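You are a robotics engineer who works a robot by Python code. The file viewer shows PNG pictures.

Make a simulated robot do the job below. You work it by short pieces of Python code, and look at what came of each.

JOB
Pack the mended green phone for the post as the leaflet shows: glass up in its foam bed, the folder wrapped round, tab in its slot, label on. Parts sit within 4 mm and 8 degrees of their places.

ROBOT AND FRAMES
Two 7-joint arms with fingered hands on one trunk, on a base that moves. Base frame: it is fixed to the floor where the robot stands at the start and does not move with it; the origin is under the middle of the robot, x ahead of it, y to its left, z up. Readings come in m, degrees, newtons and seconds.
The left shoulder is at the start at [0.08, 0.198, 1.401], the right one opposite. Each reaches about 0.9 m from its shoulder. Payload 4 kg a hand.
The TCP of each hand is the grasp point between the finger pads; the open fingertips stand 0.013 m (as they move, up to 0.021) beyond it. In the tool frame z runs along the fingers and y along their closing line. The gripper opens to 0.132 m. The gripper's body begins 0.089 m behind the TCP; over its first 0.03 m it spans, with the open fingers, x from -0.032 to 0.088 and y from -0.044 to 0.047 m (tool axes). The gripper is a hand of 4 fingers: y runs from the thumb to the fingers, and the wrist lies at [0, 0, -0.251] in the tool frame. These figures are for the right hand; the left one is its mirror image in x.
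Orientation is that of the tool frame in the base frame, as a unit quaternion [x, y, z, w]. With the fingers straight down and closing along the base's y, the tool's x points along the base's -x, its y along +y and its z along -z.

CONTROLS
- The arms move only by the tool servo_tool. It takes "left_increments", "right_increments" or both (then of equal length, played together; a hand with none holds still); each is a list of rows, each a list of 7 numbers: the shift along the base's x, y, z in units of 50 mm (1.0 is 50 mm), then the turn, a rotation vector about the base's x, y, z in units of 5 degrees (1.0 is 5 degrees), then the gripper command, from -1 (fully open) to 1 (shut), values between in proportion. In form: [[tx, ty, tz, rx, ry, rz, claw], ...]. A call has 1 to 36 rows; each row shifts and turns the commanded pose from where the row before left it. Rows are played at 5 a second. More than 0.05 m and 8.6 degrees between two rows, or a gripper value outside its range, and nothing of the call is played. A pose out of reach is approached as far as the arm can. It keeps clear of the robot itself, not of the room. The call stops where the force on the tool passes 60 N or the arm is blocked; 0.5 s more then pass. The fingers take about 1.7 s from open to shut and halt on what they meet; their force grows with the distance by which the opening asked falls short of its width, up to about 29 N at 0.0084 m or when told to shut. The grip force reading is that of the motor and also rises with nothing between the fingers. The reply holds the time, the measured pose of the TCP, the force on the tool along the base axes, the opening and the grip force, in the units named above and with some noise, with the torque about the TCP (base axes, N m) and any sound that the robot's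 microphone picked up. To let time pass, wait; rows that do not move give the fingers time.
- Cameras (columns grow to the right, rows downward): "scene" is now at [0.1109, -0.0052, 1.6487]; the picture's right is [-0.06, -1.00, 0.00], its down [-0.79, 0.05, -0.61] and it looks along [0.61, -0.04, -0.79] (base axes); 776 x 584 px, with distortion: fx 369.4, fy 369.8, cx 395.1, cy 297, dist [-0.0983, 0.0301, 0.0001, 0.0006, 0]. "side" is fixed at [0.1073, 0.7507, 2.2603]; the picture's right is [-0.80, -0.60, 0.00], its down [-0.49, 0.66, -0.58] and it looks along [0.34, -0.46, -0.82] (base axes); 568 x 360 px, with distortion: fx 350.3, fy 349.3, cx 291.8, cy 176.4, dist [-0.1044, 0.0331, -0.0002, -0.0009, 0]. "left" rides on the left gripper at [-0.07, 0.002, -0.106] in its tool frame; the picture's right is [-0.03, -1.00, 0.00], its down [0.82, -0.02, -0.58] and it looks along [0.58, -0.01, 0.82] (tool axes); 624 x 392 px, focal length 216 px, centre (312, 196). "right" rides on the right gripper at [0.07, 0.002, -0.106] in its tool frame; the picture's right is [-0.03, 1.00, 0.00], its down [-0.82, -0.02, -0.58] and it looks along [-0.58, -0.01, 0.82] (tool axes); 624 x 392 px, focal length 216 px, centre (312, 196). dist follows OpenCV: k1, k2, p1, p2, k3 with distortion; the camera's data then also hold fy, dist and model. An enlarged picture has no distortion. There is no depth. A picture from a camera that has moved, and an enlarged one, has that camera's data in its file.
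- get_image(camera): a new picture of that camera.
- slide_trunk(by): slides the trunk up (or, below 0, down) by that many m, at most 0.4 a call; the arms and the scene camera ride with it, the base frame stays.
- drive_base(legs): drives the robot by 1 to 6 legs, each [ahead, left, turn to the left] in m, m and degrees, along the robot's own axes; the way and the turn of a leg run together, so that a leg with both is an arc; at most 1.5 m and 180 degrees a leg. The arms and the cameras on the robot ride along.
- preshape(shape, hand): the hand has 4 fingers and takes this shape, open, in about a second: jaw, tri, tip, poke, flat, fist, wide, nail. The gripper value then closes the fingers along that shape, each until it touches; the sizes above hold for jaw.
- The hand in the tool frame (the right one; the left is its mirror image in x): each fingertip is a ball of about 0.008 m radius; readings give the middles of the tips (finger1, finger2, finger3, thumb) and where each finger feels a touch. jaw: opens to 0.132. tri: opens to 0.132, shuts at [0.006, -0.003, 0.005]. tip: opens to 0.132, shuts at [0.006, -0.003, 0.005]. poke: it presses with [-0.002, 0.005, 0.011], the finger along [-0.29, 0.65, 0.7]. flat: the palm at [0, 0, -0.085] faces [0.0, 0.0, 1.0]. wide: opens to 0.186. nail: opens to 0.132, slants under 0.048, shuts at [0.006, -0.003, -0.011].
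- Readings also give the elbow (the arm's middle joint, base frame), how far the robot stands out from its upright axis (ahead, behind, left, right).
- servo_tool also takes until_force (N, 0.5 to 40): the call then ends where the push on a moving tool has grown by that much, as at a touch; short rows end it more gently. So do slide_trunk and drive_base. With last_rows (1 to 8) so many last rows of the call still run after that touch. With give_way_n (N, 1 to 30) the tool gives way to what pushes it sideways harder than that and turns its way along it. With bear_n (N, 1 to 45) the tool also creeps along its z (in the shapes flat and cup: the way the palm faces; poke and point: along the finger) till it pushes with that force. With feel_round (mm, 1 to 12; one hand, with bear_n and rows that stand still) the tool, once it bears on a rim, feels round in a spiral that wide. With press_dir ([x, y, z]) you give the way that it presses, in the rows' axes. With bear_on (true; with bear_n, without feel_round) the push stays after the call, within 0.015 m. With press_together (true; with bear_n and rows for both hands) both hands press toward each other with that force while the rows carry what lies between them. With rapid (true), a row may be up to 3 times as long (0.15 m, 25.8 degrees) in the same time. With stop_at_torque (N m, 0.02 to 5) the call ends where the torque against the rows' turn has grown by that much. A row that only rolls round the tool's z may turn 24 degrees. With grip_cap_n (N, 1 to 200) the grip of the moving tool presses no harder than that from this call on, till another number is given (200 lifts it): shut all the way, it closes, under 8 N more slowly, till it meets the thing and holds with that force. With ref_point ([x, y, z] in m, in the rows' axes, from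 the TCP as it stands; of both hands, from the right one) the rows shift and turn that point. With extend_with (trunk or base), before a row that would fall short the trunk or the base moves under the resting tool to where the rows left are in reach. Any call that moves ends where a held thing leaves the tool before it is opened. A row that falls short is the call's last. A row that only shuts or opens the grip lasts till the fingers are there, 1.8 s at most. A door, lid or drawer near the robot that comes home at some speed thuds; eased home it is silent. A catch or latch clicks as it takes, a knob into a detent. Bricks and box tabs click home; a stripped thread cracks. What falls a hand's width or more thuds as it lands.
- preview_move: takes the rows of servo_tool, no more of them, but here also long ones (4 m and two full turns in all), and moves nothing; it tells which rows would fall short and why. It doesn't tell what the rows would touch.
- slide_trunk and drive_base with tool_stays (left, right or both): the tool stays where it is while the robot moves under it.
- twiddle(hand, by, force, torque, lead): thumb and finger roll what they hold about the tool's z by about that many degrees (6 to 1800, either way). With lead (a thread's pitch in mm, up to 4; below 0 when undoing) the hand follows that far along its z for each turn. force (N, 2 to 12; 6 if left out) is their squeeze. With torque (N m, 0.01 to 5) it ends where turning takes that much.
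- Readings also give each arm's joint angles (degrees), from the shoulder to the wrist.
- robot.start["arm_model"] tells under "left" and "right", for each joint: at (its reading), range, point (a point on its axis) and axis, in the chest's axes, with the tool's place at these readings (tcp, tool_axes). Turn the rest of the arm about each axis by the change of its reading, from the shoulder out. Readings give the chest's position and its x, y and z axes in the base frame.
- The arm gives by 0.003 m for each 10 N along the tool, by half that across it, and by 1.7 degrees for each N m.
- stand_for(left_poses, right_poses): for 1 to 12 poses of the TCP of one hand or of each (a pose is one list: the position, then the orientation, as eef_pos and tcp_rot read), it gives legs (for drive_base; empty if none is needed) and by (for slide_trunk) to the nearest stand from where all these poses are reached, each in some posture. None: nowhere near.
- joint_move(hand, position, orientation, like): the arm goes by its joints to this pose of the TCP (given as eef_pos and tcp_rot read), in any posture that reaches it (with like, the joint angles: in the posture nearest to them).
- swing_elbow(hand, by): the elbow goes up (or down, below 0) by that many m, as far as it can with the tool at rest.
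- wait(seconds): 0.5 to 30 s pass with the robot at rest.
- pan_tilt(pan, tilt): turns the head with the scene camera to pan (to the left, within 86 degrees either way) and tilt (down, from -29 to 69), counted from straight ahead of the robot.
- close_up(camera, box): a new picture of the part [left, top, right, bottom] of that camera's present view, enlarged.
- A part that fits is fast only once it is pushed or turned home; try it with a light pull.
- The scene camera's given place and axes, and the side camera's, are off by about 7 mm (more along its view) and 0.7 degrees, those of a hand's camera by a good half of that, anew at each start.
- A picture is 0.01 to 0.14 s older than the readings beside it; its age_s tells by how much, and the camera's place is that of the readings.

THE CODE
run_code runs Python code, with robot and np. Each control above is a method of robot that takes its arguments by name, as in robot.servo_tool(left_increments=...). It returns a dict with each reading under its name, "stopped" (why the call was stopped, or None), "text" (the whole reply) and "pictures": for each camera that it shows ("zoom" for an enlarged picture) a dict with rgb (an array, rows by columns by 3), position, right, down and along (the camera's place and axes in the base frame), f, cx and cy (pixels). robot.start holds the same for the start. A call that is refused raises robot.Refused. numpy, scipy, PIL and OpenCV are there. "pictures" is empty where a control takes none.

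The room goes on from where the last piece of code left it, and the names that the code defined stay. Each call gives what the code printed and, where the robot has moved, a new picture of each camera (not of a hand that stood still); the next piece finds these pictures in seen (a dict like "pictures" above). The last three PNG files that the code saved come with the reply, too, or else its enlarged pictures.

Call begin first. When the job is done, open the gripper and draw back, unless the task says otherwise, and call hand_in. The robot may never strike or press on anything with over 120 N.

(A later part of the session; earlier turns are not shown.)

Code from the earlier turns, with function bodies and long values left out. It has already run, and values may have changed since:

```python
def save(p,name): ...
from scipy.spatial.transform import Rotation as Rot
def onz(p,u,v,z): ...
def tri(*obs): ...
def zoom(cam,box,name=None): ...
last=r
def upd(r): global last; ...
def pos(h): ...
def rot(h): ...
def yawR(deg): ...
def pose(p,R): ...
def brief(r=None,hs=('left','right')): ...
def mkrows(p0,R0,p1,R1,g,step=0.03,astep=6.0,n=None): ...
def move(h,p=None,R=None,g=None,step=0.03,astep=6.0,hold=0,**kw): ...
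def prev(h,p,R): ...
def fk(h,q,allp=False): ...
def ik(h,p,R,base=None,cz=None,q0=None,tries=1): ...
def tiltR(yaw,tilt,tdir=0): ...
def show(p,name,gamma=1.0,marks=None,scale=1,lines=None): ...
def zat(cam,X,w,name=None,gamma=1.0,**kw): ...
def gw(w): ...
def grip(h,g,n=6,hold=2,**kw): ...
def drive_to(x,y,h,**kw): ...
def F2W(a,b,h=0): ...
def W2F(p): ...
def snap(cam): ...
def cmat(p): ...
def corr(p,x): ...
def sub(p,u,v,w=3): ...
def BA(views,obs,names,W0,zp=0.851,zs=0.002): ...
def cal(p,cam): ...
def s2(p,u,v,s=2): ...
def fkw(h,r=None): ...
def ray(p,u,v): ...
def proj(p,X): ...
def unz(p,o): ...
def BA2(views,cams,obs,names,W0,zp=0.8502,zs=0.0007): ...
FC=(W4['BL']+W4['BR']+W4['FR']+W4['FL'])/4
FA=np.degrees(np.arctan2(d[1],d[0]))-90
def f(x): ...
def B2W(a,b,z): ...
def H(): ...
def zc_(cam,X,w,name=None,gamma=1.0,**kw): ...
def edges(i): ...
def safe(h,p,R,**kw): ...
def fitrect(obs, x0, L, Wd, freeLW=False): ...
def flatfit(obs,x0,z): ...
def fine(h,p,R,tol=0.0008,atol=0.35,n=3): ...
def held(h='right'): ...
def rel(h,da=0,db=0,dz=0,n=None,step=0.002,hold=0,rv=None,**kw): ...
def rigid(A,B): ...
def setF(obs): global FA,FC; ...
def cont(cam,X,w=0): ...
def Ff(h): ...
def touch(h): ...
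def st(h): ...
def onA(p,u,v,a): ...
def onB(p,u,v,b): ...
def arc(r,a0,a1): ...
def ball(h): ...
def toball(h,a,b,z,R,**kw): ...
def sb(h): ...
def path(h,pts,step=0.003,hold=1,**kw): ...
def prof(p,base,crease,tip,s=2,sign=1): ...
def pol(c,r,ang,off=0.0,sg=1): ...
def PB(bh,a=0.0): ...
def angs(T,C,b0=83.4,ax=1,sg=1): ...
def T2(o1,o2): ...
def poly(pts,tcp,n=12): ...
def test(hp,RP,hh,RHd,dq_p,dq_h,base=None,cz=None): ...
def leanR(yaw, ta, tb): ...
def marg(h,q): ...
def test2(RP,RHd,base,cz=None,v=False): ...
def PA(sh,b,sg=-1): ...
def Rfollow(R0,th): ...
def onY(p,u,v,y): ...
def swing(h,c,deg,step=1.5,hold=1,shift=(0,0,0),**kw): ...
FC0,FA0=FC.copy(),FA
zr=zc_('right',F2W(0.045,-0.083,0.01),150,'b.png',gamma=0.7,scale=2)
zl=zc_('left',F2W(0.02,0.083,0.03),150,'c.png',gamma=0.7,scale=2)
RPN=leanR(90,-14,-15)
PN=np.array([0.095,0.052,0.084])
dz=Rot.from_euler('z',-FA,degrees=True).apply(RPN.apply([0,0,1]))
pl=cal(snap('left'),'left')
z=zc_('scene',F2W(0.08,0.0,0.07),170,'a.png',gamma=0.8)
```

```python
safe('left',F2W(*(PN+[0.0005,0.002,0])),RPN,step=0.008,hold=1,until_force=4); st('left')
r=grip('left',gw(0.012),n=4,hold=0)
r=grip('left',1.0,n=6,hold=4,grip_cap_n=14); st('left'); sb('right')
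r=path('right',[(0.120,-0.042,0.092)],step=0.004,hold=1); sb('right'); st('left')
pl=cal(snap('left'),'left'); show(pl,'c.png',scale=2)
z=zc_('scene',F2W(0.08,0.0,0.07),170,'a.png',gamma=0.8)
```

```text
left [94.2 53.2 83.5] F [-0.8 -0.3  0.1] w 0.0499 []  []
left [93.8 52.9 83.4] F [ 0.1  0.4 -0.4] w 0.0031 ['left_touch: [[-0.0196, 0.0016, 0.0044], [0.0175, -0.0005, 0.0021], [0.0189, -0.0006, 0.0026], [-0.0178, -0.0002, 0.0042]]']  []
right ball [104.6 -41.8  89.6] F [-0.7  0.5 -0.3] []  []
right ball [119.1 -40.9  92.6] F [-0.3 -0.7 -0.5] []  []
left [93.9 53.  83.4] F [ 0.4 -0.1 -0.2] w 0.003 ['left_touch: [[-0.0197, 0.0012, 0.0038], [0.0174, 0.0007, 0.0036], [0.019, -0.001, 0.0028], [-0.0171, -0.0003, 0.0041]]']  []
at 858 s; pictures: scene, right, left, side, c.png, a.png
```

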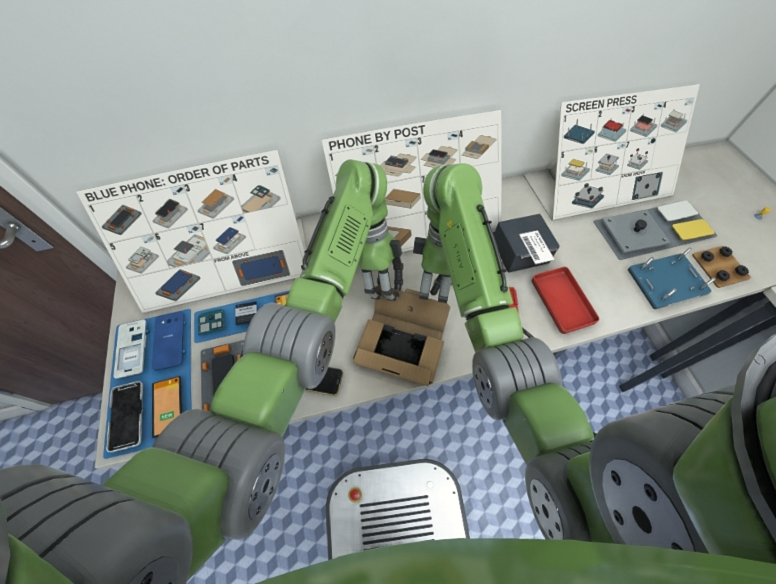

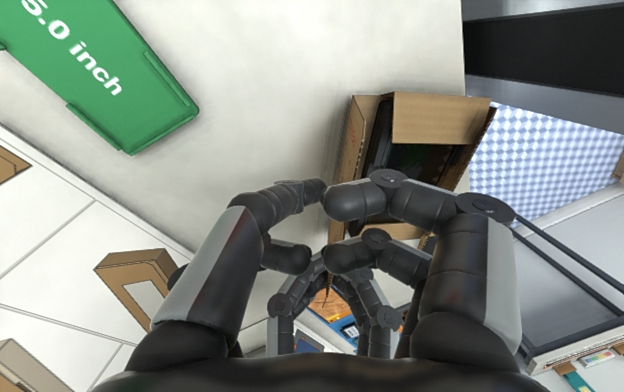

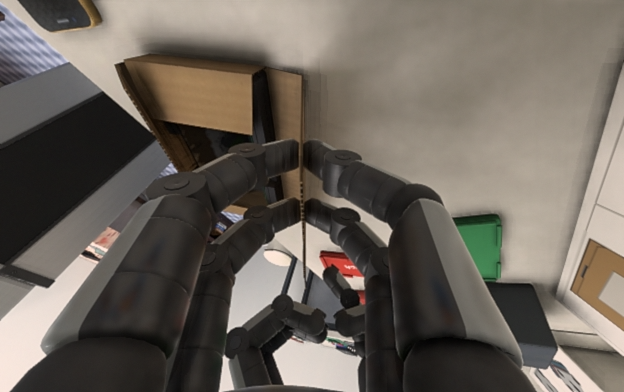

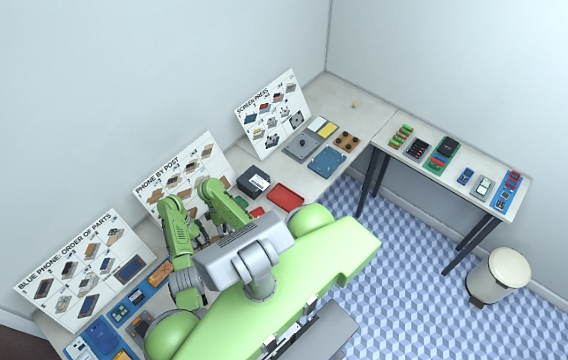

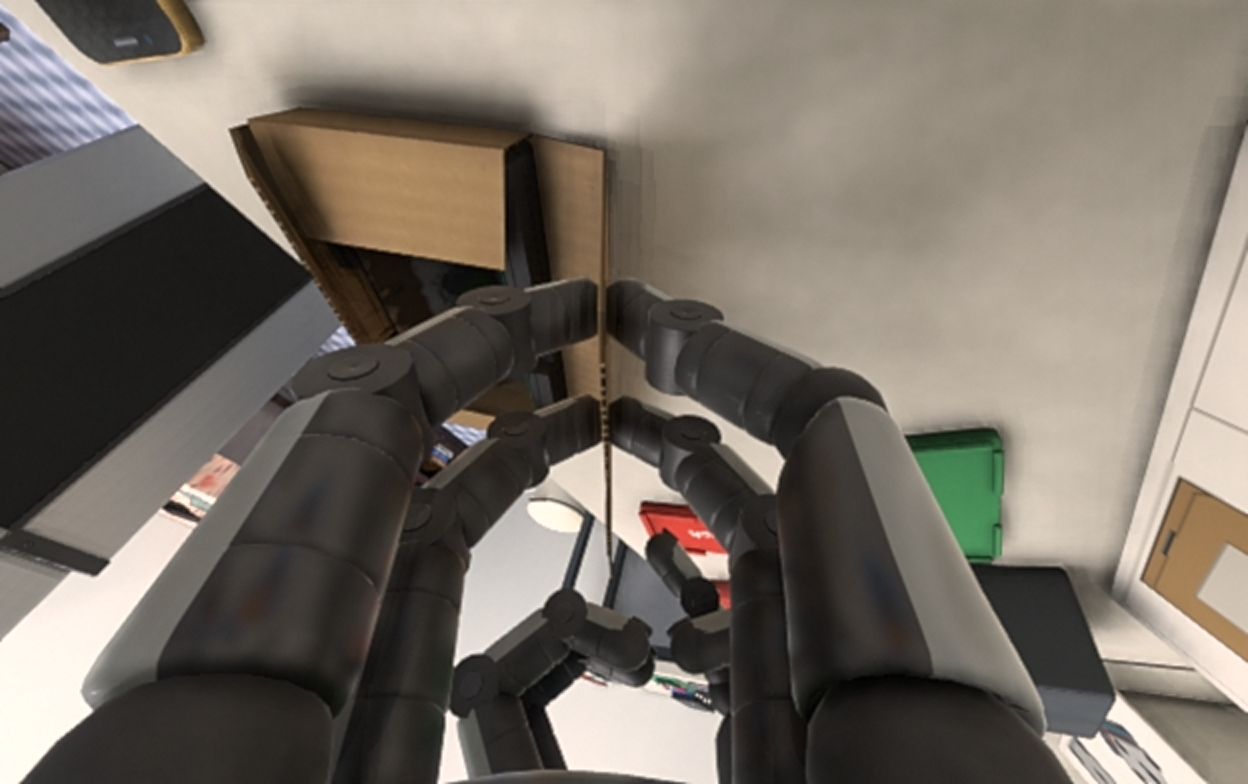

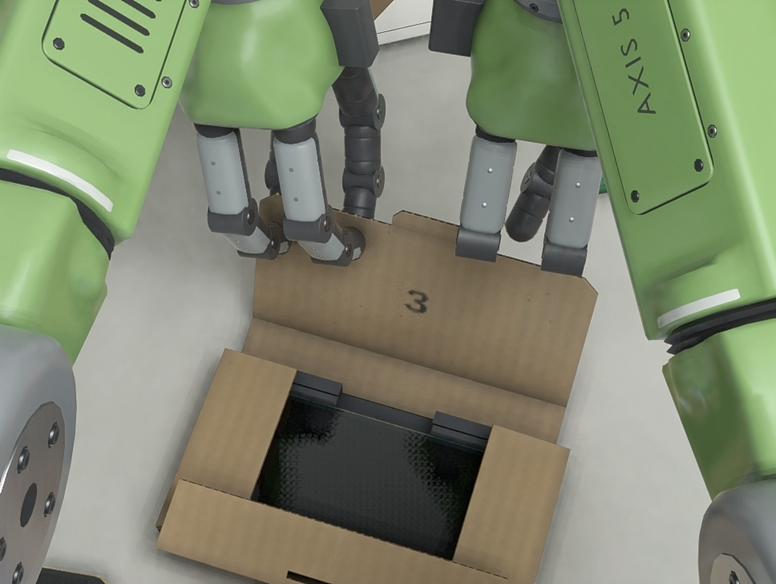

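```python
RT=leanR(90,-10,20)
toball('right',0.125,-0.042,0.105,RT,step=0.01,astep=4)
toball('right',0.120,-0.006,0.103,RT,step=0.008,hold=1); sb('right'); st('left')
print(last['right_joint angles'])
z=zc_('scene',F2W(0.098,0.0,0.096),60,'a.png',gamma=0.8)
zl=zc_('left',F2W(0.098,0.01,0.10),150,'c.png',gamma=0.7,scale=2,marks=[F2W(0.097,0.018,0.096)])
zr=zc_('right',F2W(0.098,-0.018,0.096),150,'b.png',gamma=0.7,scale=2,marks=[F2W(0.097,-0.018,0.096)])
```

```text
right ball [120.2  -4.9 103.2] F [-0.3 -0.8  0.3] []  []
left [94.  52.9 83.4] F [ 0.  -0.7 -0.3] w 0.0026 ['left_touch: [[-0.0177, 0.0009, 0.0041], [0.0178, 0.0002, 0.004], [0.0191, -0.0012, 0.0033], [-0.0181, 0.0002, 0.0035]]']  []
[0.2, 1.6, 36.2, 76.7, 143.3, 148.7, -26.6]
at 861 s; pictures: scene, right, side, a.png, c.png, b.png
```

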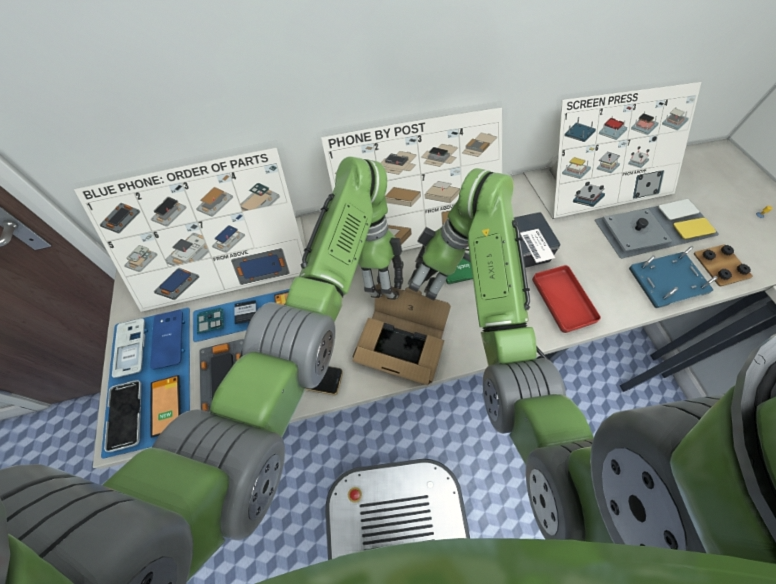

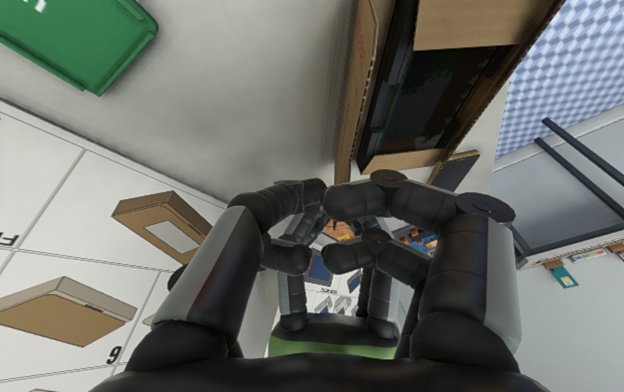

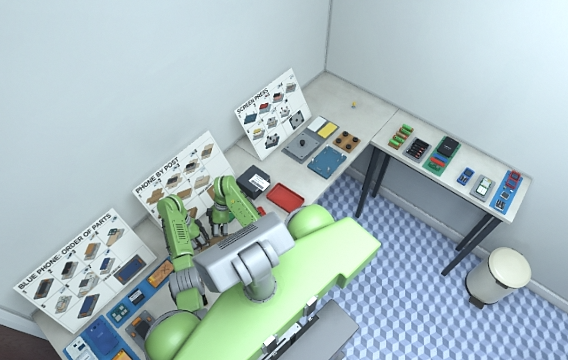

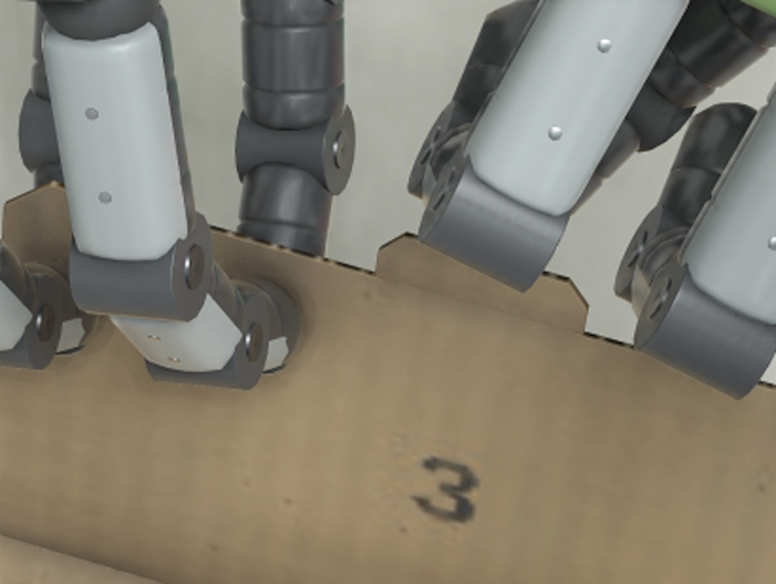

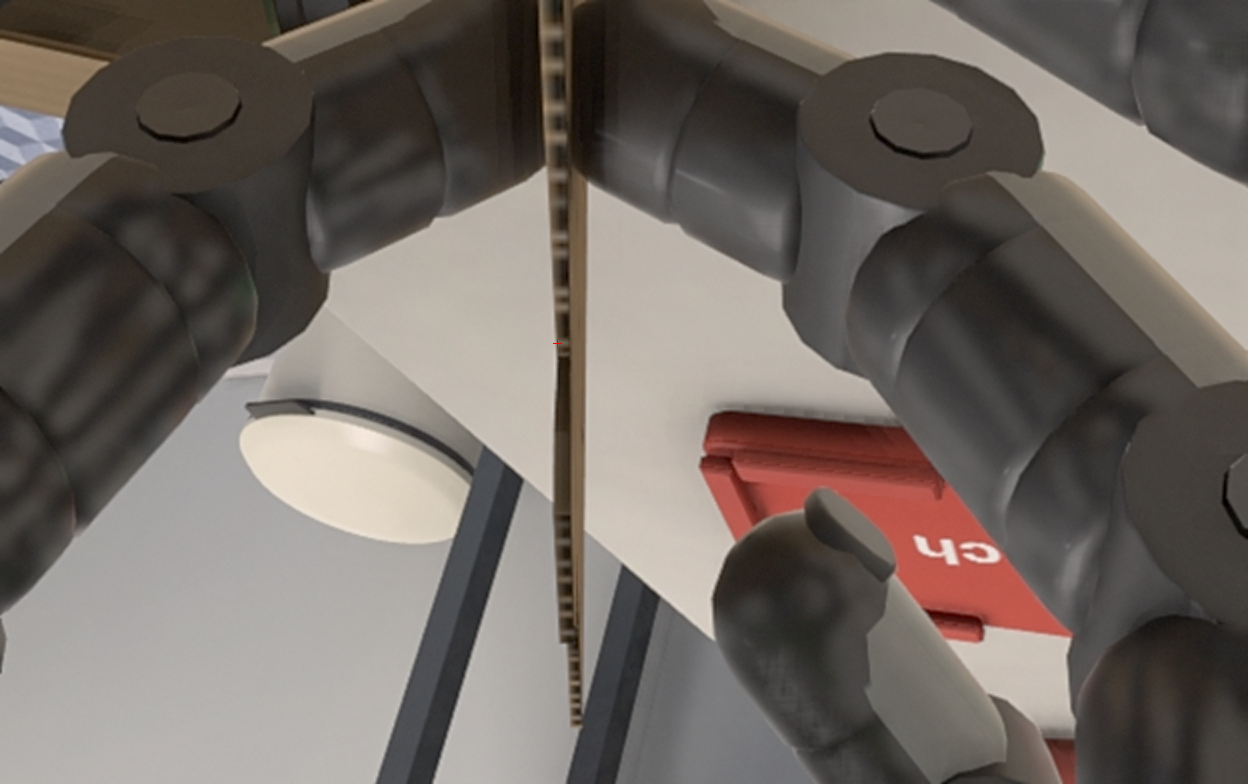

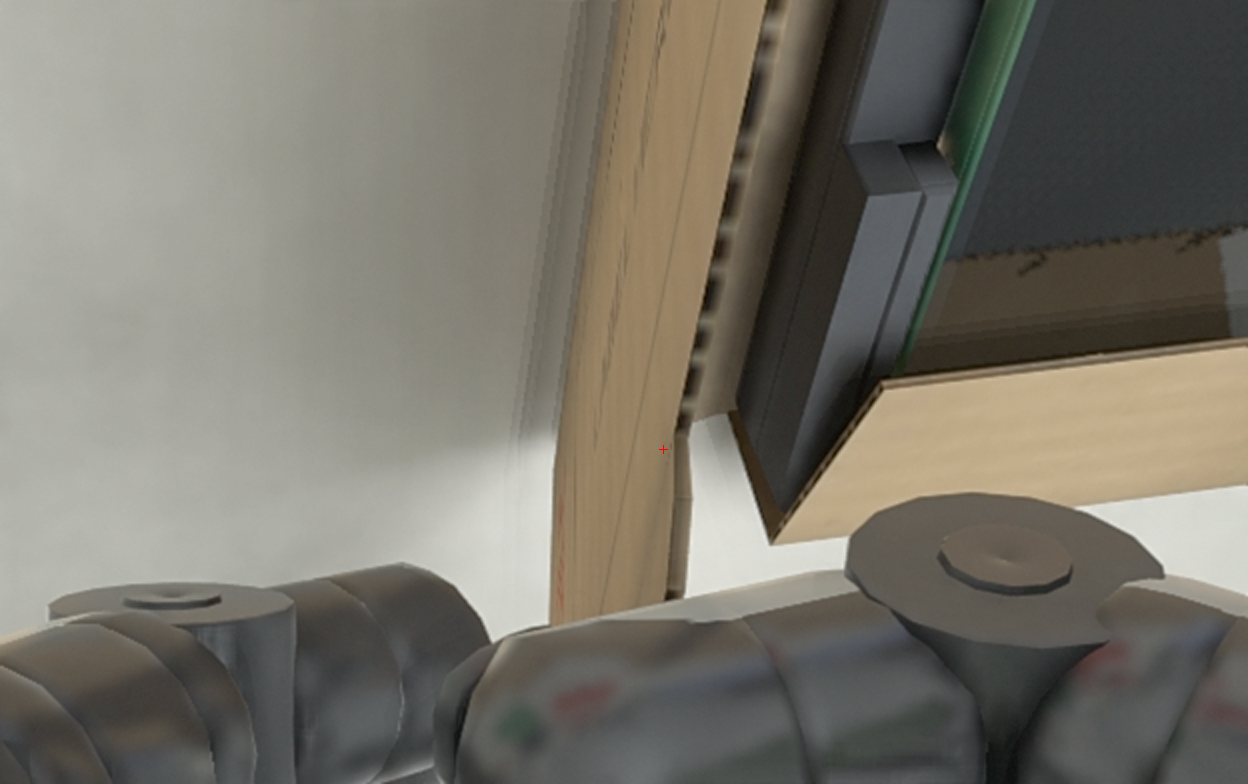

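```python
print(T2((zl,563/2,357/2),(z,376,273)),T2((zr,683/2,430/2),(z,586,334)))
TC=(96.3,96.0)
pts=[PA(pol(TC,7,t,9.0),-0.004,1) for t in (76,90,105,120,135,150,165)]
r=path('right',pts,step=0.002,until_force=4); sb('right'); st('left')
zl=zc_('left',F2W(0.095,0.01,0.10),150,'c.png',gamma=0.7,scale=2)
z=zc_('scene',F2W(0.098,0.0,0.096),60,'a.png',gamma=0.8)
```

```text
(array([97.7, 16.1, 96.3]), [0.0003, 0.0003]) (array([ 96.3, -20.6,  97.1]), [0.0002, 0.0002])
right ball [ 93.4  -4.8 107.8] F [3.7 0.  1. ] ['right_touch: [-, -, -, [0.001, 0.0041, 0.0118]]'] stopped in row 20 (right hand): the force on the tool change []
left [94.7 53.5 82.9] F [-2.9 -0.5 -0.1] w 0.0042 ['left_touch: [[-0.0184, 0.0008, 0.0023], [0.0188, 0.0031, 0.0039], [0.0182, 0.0025, 0.0018], [-0.0187, -0.0013, 0.0026]]'] stopped in row 20 (right hand): the force on the tool changed by as much as was asked; the commanded pose now lies on the row's line, as far along as the tool got []
at 866 s; pictures: scene, right, side, c.png, a.png
```

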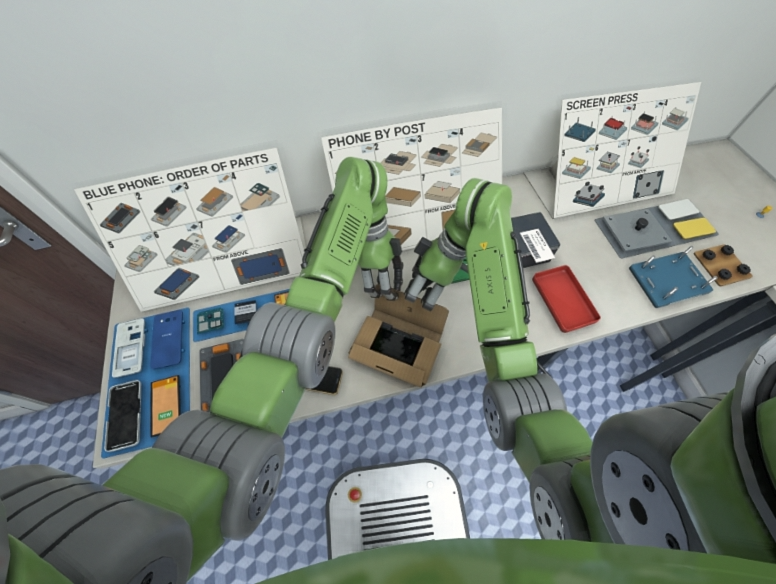

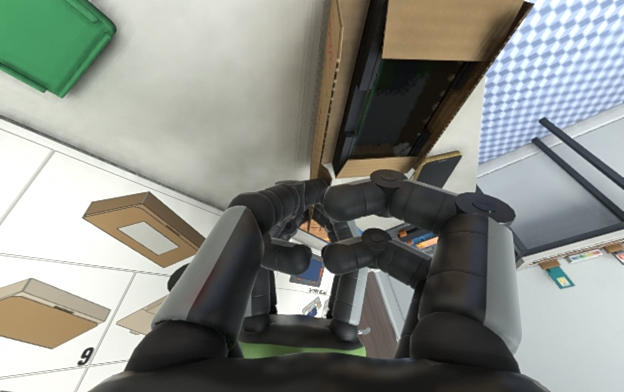

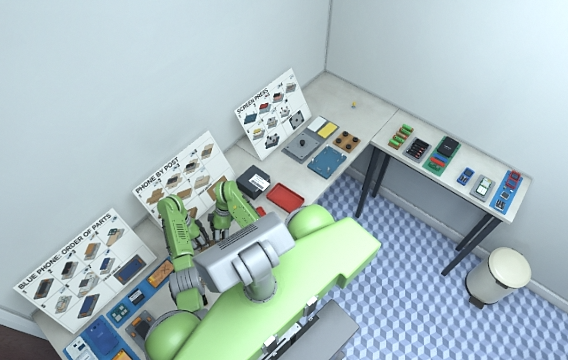

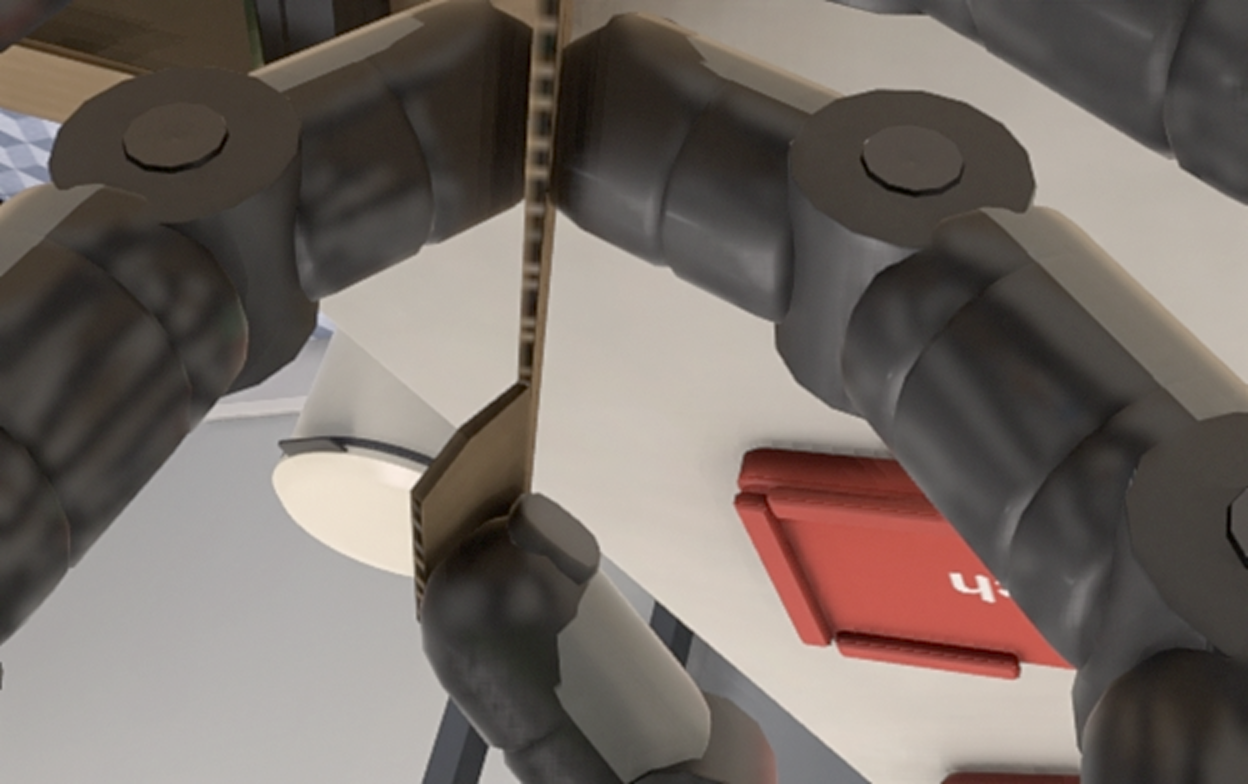

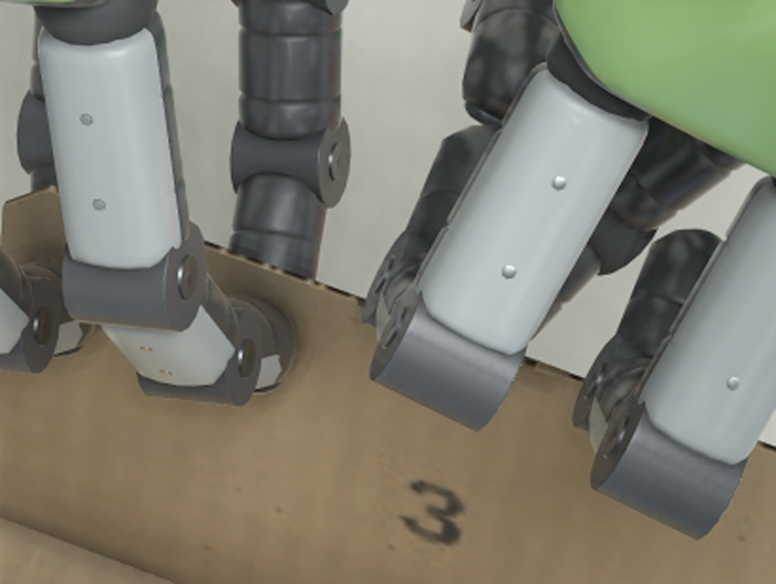

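```python
r=grip('left',1.0,n=2,hold=2,grip_cap_n=25); st('left')
r=swing('right',(0.0950,-0.004,0.0965),18,step=1.5,shift=(0.001,0,-0.0007),until_force=4); sb('right'); st('left')
zl0=zc_('left',F2W(0.095,0.01,0.10),150,'b.png',gamma=0.7,scale=1)
if not r['stopped']:
    r=swing('right',(0.0960,-0.004,0.0960),17,step=1.5,until_force=4); sb('right'); st('left')
zl=zc_('left',F2W(0.095,0.01,0.10),150,'c.png',gamma=0.7,scale=2)
```

```text
left [94.5 53.1 82.4] F [-2.5  0.5 -0.4] w 0.004 ['left_touch: [[-0.0179, 0.0013, 0.0034], [0.0189, 0.0032, 0.004], [0.0175, 0.0032, 0.0021], [-0.0185, -0.0007, 0.0034]]']  []
right ball [ 90.2  -4.7 106.8] F [ 0.5 -1.7  3.5] ['right_touch: [-, -, -, [0.0014, 0.0036, 0.0113]]']  []
left [94.2 53.4 83.2] F [-1.6  1.2  0. ] w 0.0044 ['left_touch: [[-0.0181, 0.0004, 0.0029], [0.0194, 0.003, 0.0041], [0.0172, 0.0007, 0.0021], [-0.0182, -0.0006, 0.0032]]']  []
right ball [ 87.2  -5.3 105.1] F [ 1.  -0.9  3.4] ['right_touch: [-, -, -, [0.0007, 0.0019, 0.0116]]']  []
left [94.1 53.2 83.4] F [-1.7  0.7  0. ] w 0.0039 ['left_touch: [[-0.0185, 0.0006, 0.0028], [0.0189, 0.0021, 0.0035], [0.018, 0.0009, 0.0015], [-0.0171, -0.001, 0.0036]]']  []
at 873 s; pictures: scene, right, side, b.png, c.png
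```

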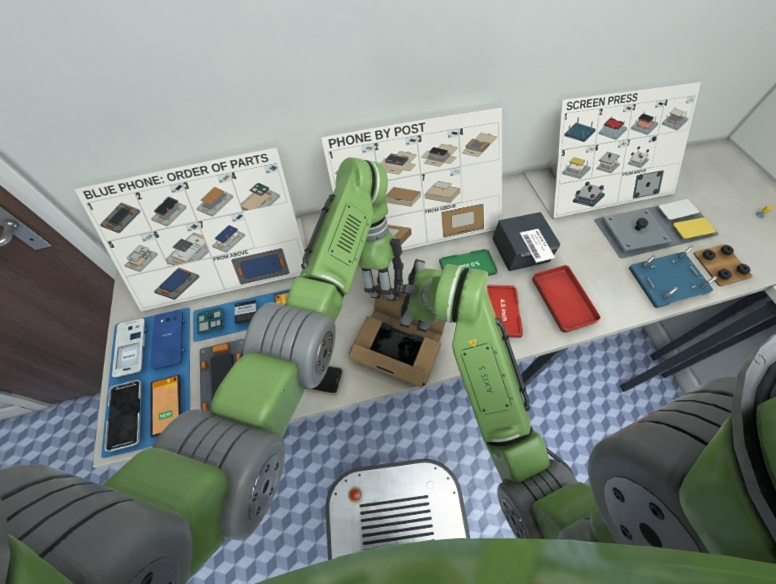

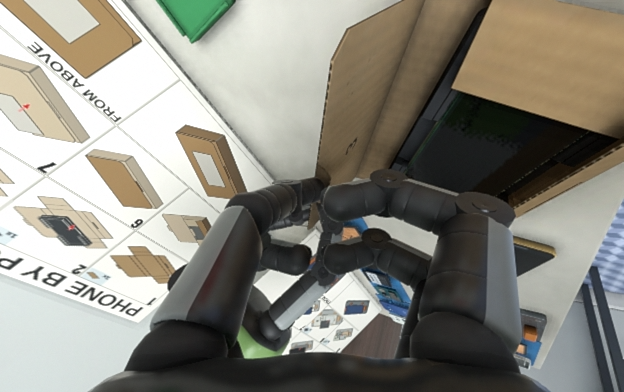

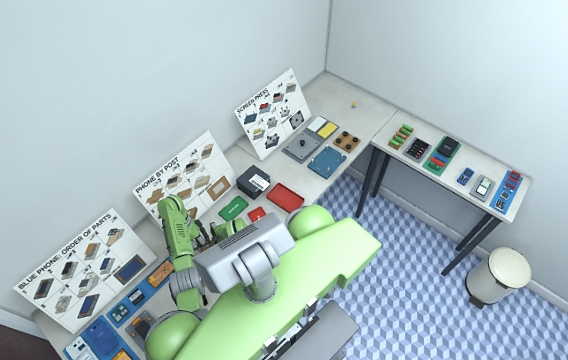

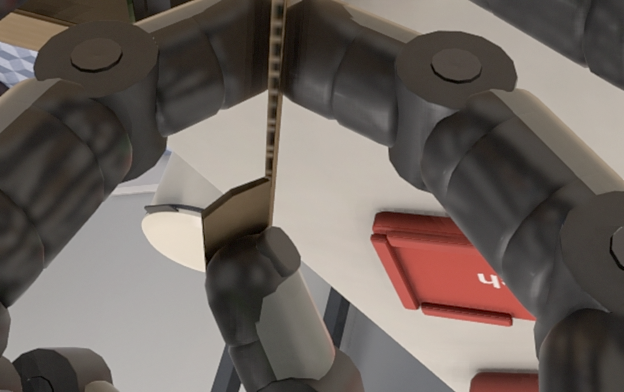

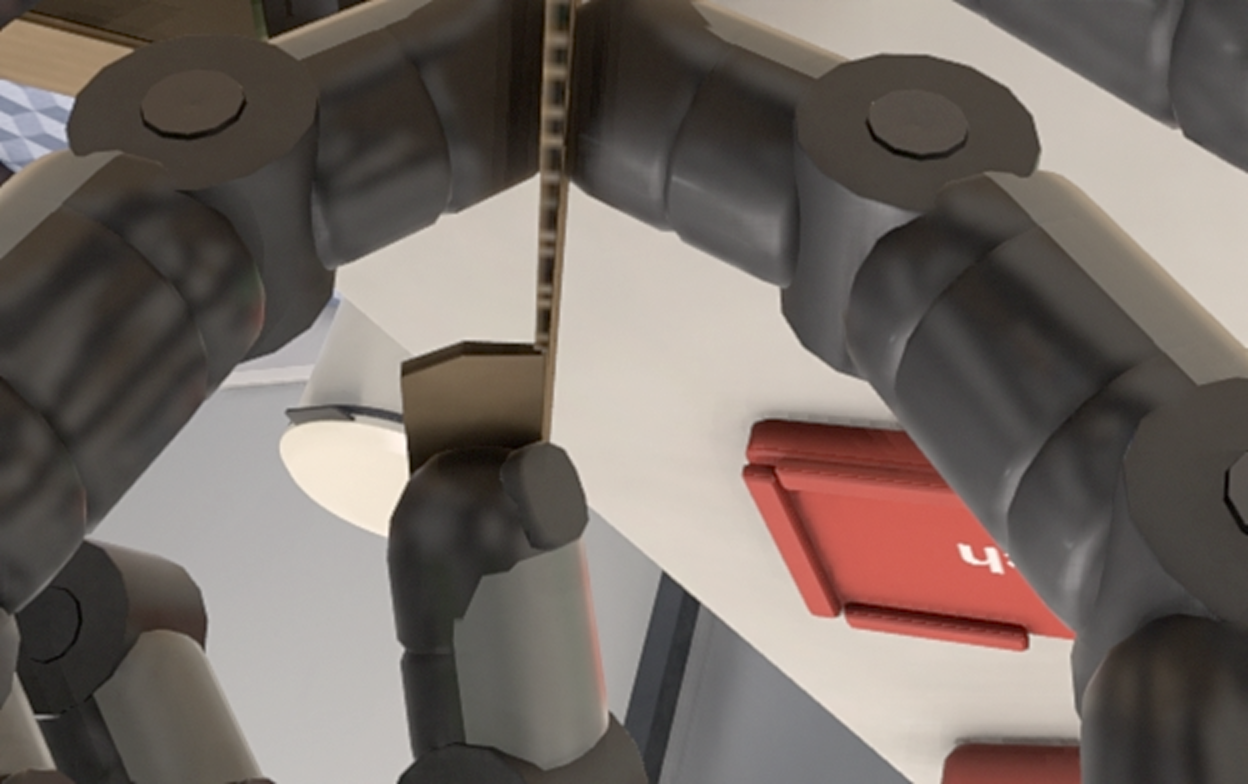

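```python
r=rel('right',-0.003,0,-0.0012,step=0.0008,hold=1,until_force=4); sb('right'); st('left')
zl0=zc_('left',F2W(0.095,0.01,0.10),150,'a.png',gamma=0.7,scale=1)
r=rel('right',-0.002,0,-0.002,step=0.0008,hold=1,until_force=4); sb('right'); st('left')
zl=zc_('left',F2W(0.095,0.01,0.10),150,'c.png',gamma=0.7,scale=2)
```

```text
right ball [ 85.6  -3.9 104.6] F [ 2.8 -1.1  5.1] ['right_touch: [-, -, -, [0.0008, 0.001, 0.0144]]']  []
left [93.7 53.4 82.7] F [-2.5  1.7 -0.3] w 0.0039 ['left_touch: [[-0.0176, 0.0014, 0.0036], [0.0195, 0.0023, 0.004], [0.0178, 0.0018, 0.0023], [-0.0185, -0.0014, 0.0026]]']  []
right ball [ 84.8  -4.5 102.6] F [ 6.1 -0.9  5.9] ['right_touch: [-, -, -, [0.0002, 0.0001, 0.013]]']  []
left [93.7 53.6 82.6] F [-5.6  1.   0.1] w 0.0041 ['left_touch: [[-0.0184, 0.0017, 0.0031], [0.0192, 0.0026, 0.004], [0.0171, 0.0009, 0.0022], [-0.0173, -0.0007, 0.0031]]']  []
at 876 s; pictures: scene, side, a.png, c.png
```

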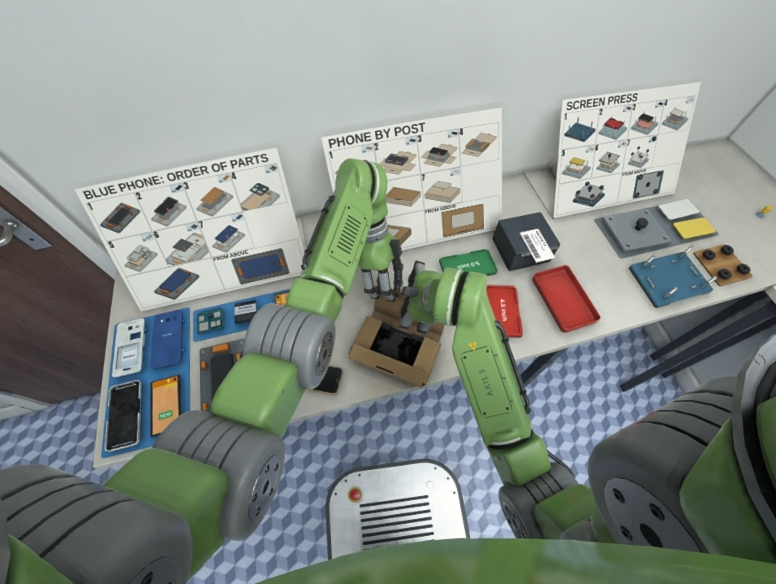

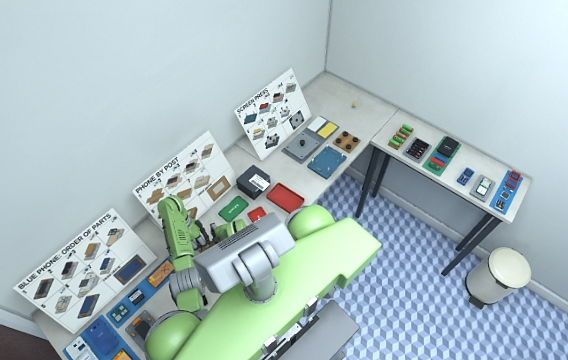

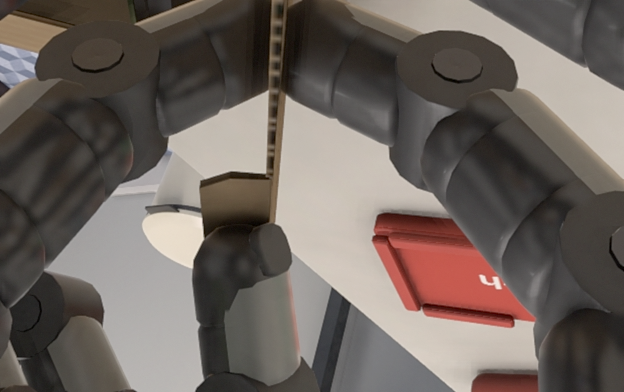

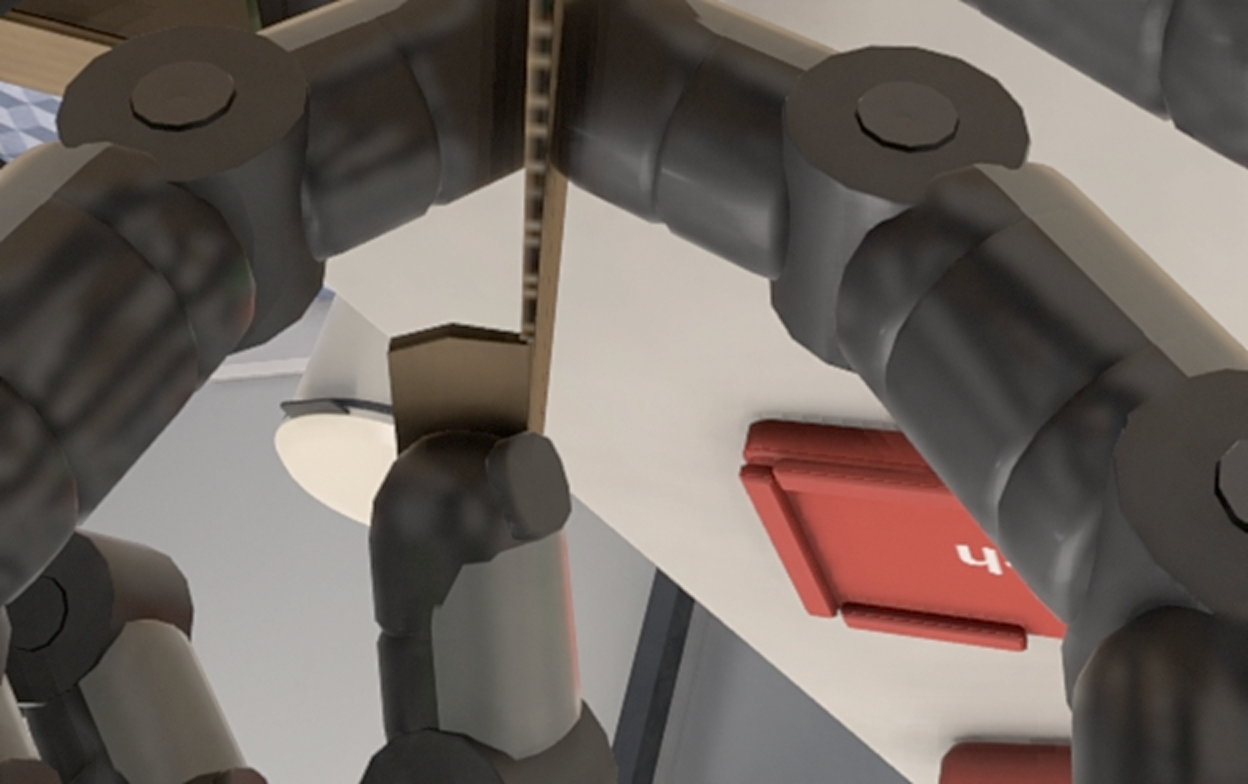

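```python
r=rel('right',0.004,0,0.004,step=0.0015); r=rel('right',0.004,0,0.010,step=0.002,hold=2); sb('right'); st('left')
RT2=leanR(90,-5,20)
toball('right',0.093,-0.006,0.120,RT2,step=0.004,astep=3,hold=2); sb('right')
zl0=zc_('left',F2W(0.095,0.01,0.10),150,'a.png',gamma=0.7,scale=2)
zr=zc_('right',F2W(0.095,-0.018,0.096),150,'b.png',gamma=0.7,scale=1)
```

```text
right ball [ 89.6  -5.5 114.4] F [-1.  -0.1 -1.1] []  []
left [94.1 51.5 83.6] F [ 0.7  1.5 -1.3] w 0.0042 ['left_touch: [[-0.0177, 0.0011, 0.0029], [0.0185, 0.0021, 0.0031], [0.0185, 0.0017, 0.002], [-0.018, -0.0007, 0.0029]]']  []
right ball [ 92.6  -6.8 118.9] F [-0.7 -0.1  1.1] []  []
at 882 s; pictures: scene, right, side, a.png, b.png
```

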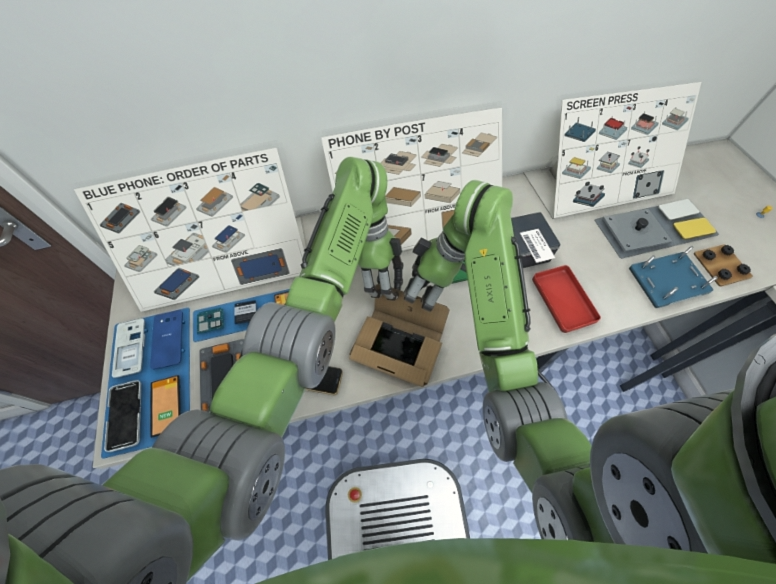

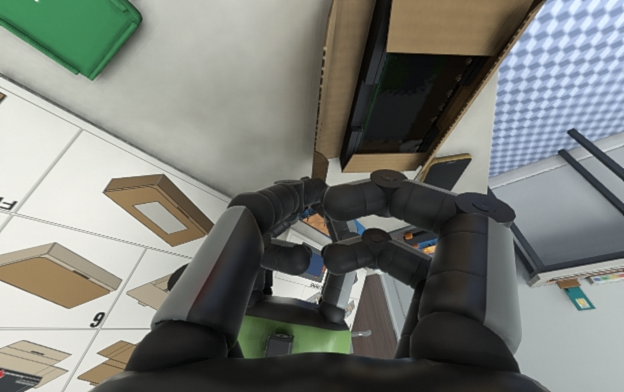

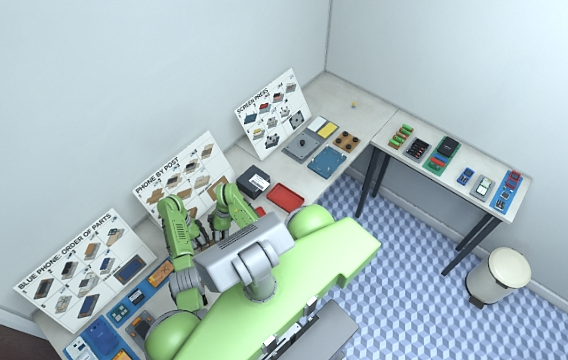

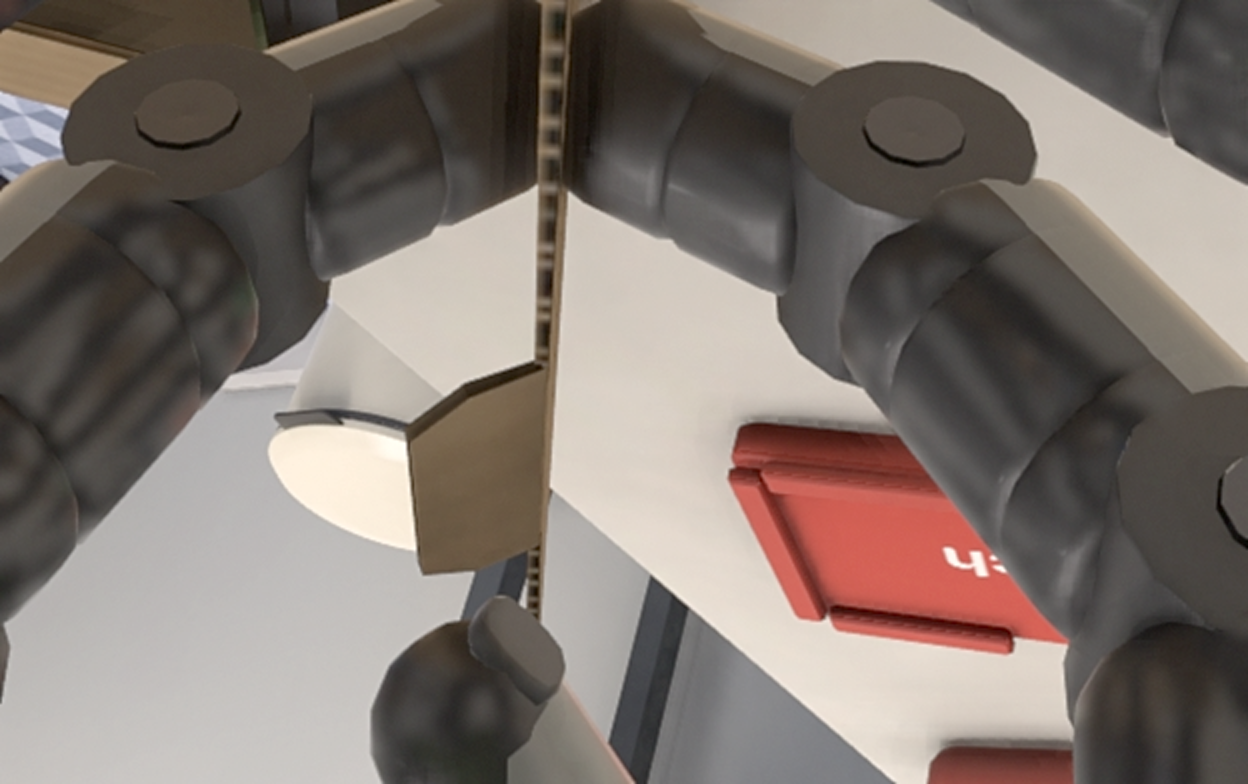

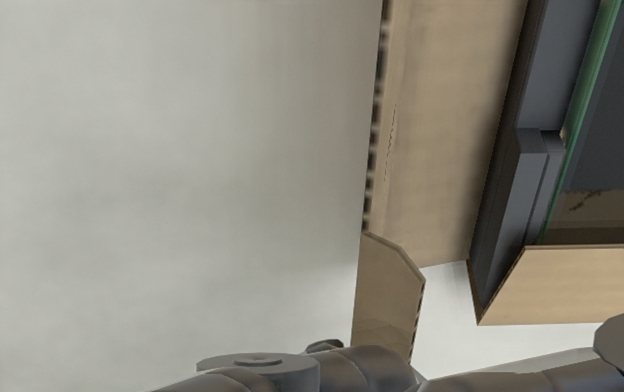

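```python
r=rel('right',-0.0034,0.002,0.0008,step=0.002); 
r=rel('right',-0.003,0,-0.012,step=0.0015,hold=1,until_force=6); sb('right'); st('left')
zl0=zc_('left',F2W(0.095,0.01,0.10),150,'a.png',gamma=0.7,scale=2)
```

```text
right ball [ 87.5  -3.8 109.3] F [-1.1  0.1  1.7] ['right_touch: [-, -, -, [0.0009, 0.0018, 0.0155]]']  []
left [94.  51.3 83.2] F [-0.5 -1.4 -0.5] w 0.0043 ['left_touch: [[-0.0184, 0.0012, 0.0029], [0.0198, 0.0017, 0.0036], [0.0183, 0.0005, 0.003], [-0.0192, -0.0008, 0.0031]]']  []
at 885 s; pictures: scene, right, side, a.png
```

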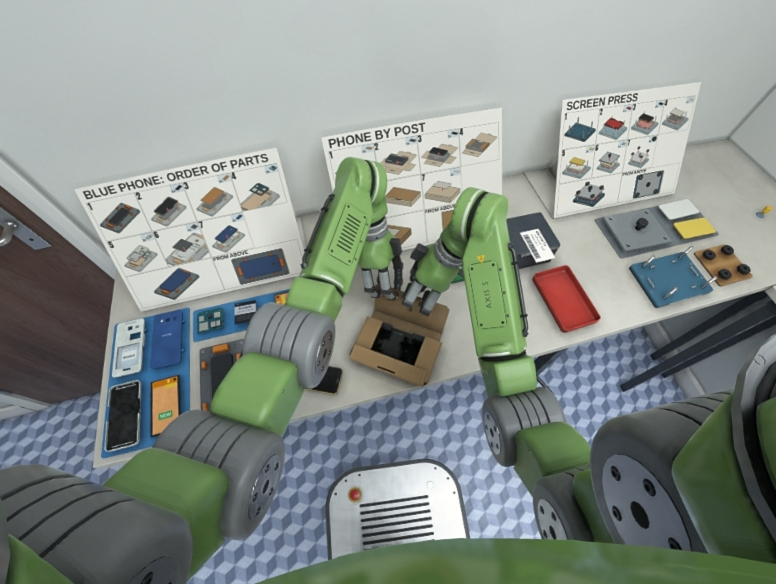

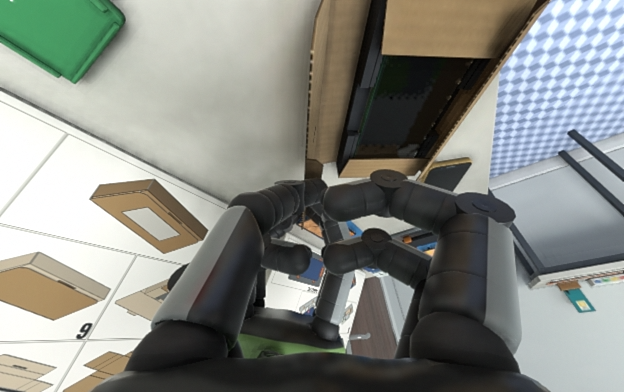

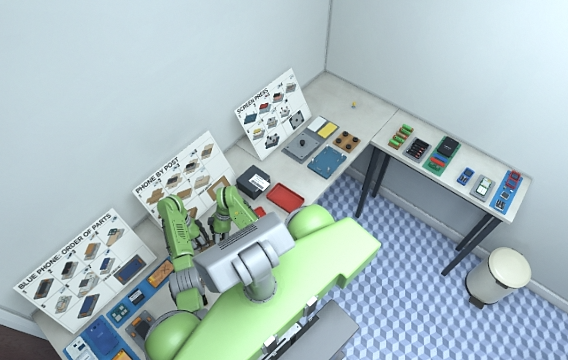

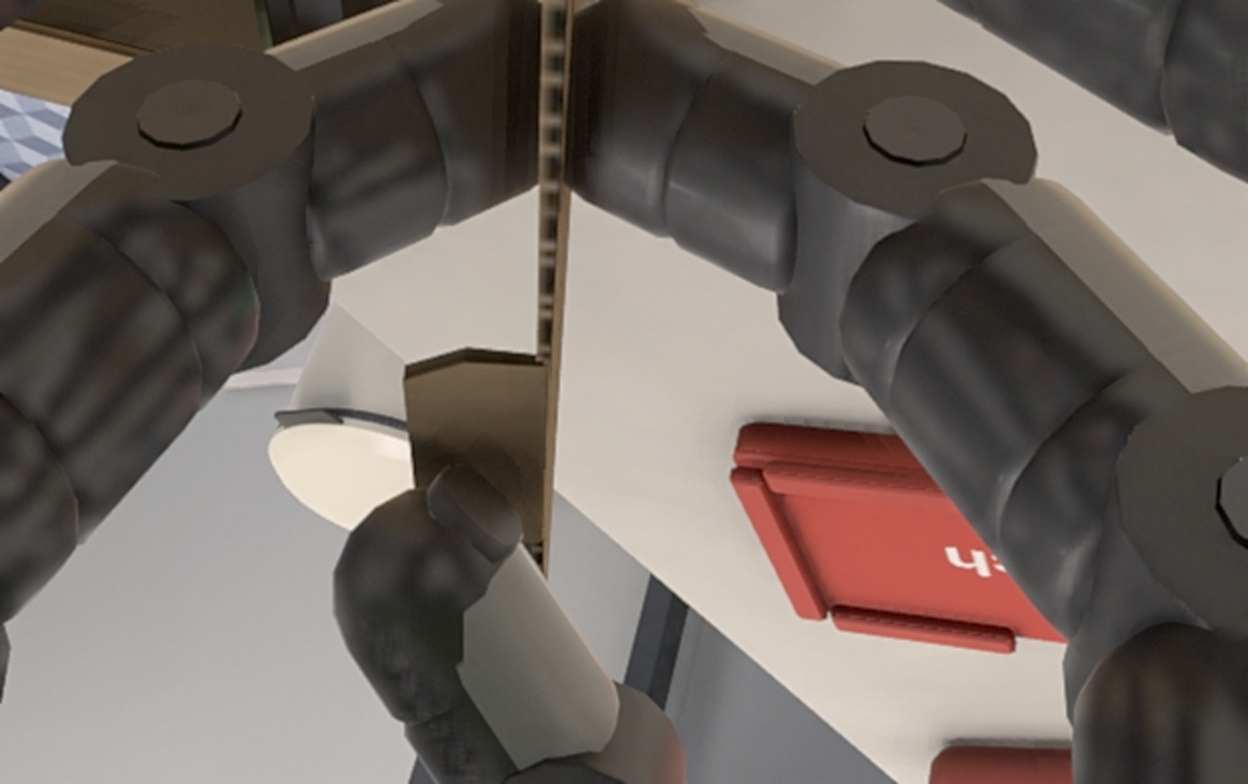

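```python
r=rel('right',-0.0004,0,-0.003,step=0.001,hold=2,until_force=5); sb('right'); st('left')
zl0=zc_('left',F2W(0.095,0.01,0.10),150,'a.png',gamma=0.7,scale=2)
```

```text
right ball [ 86.7  -3.5 107.2] F [-0.7  0.6  1.9] ['right_touch: [-, -, -, [0.0011, 0.0008, 0.0155]]']  []
left [94.1 51.3 83.3] F [ 0.2 -1.3  0.5] w 0.0043 ['left_touch: [[-0.0181, 0.0011, 0.0028], [0.0189, 0.0018, 0.0031], [0.0183, 0.0011, 0.0025], [-0.019, -0.0014, 0.003]]']  []
at 887 s; pictures: scene, right, side, a.png
```

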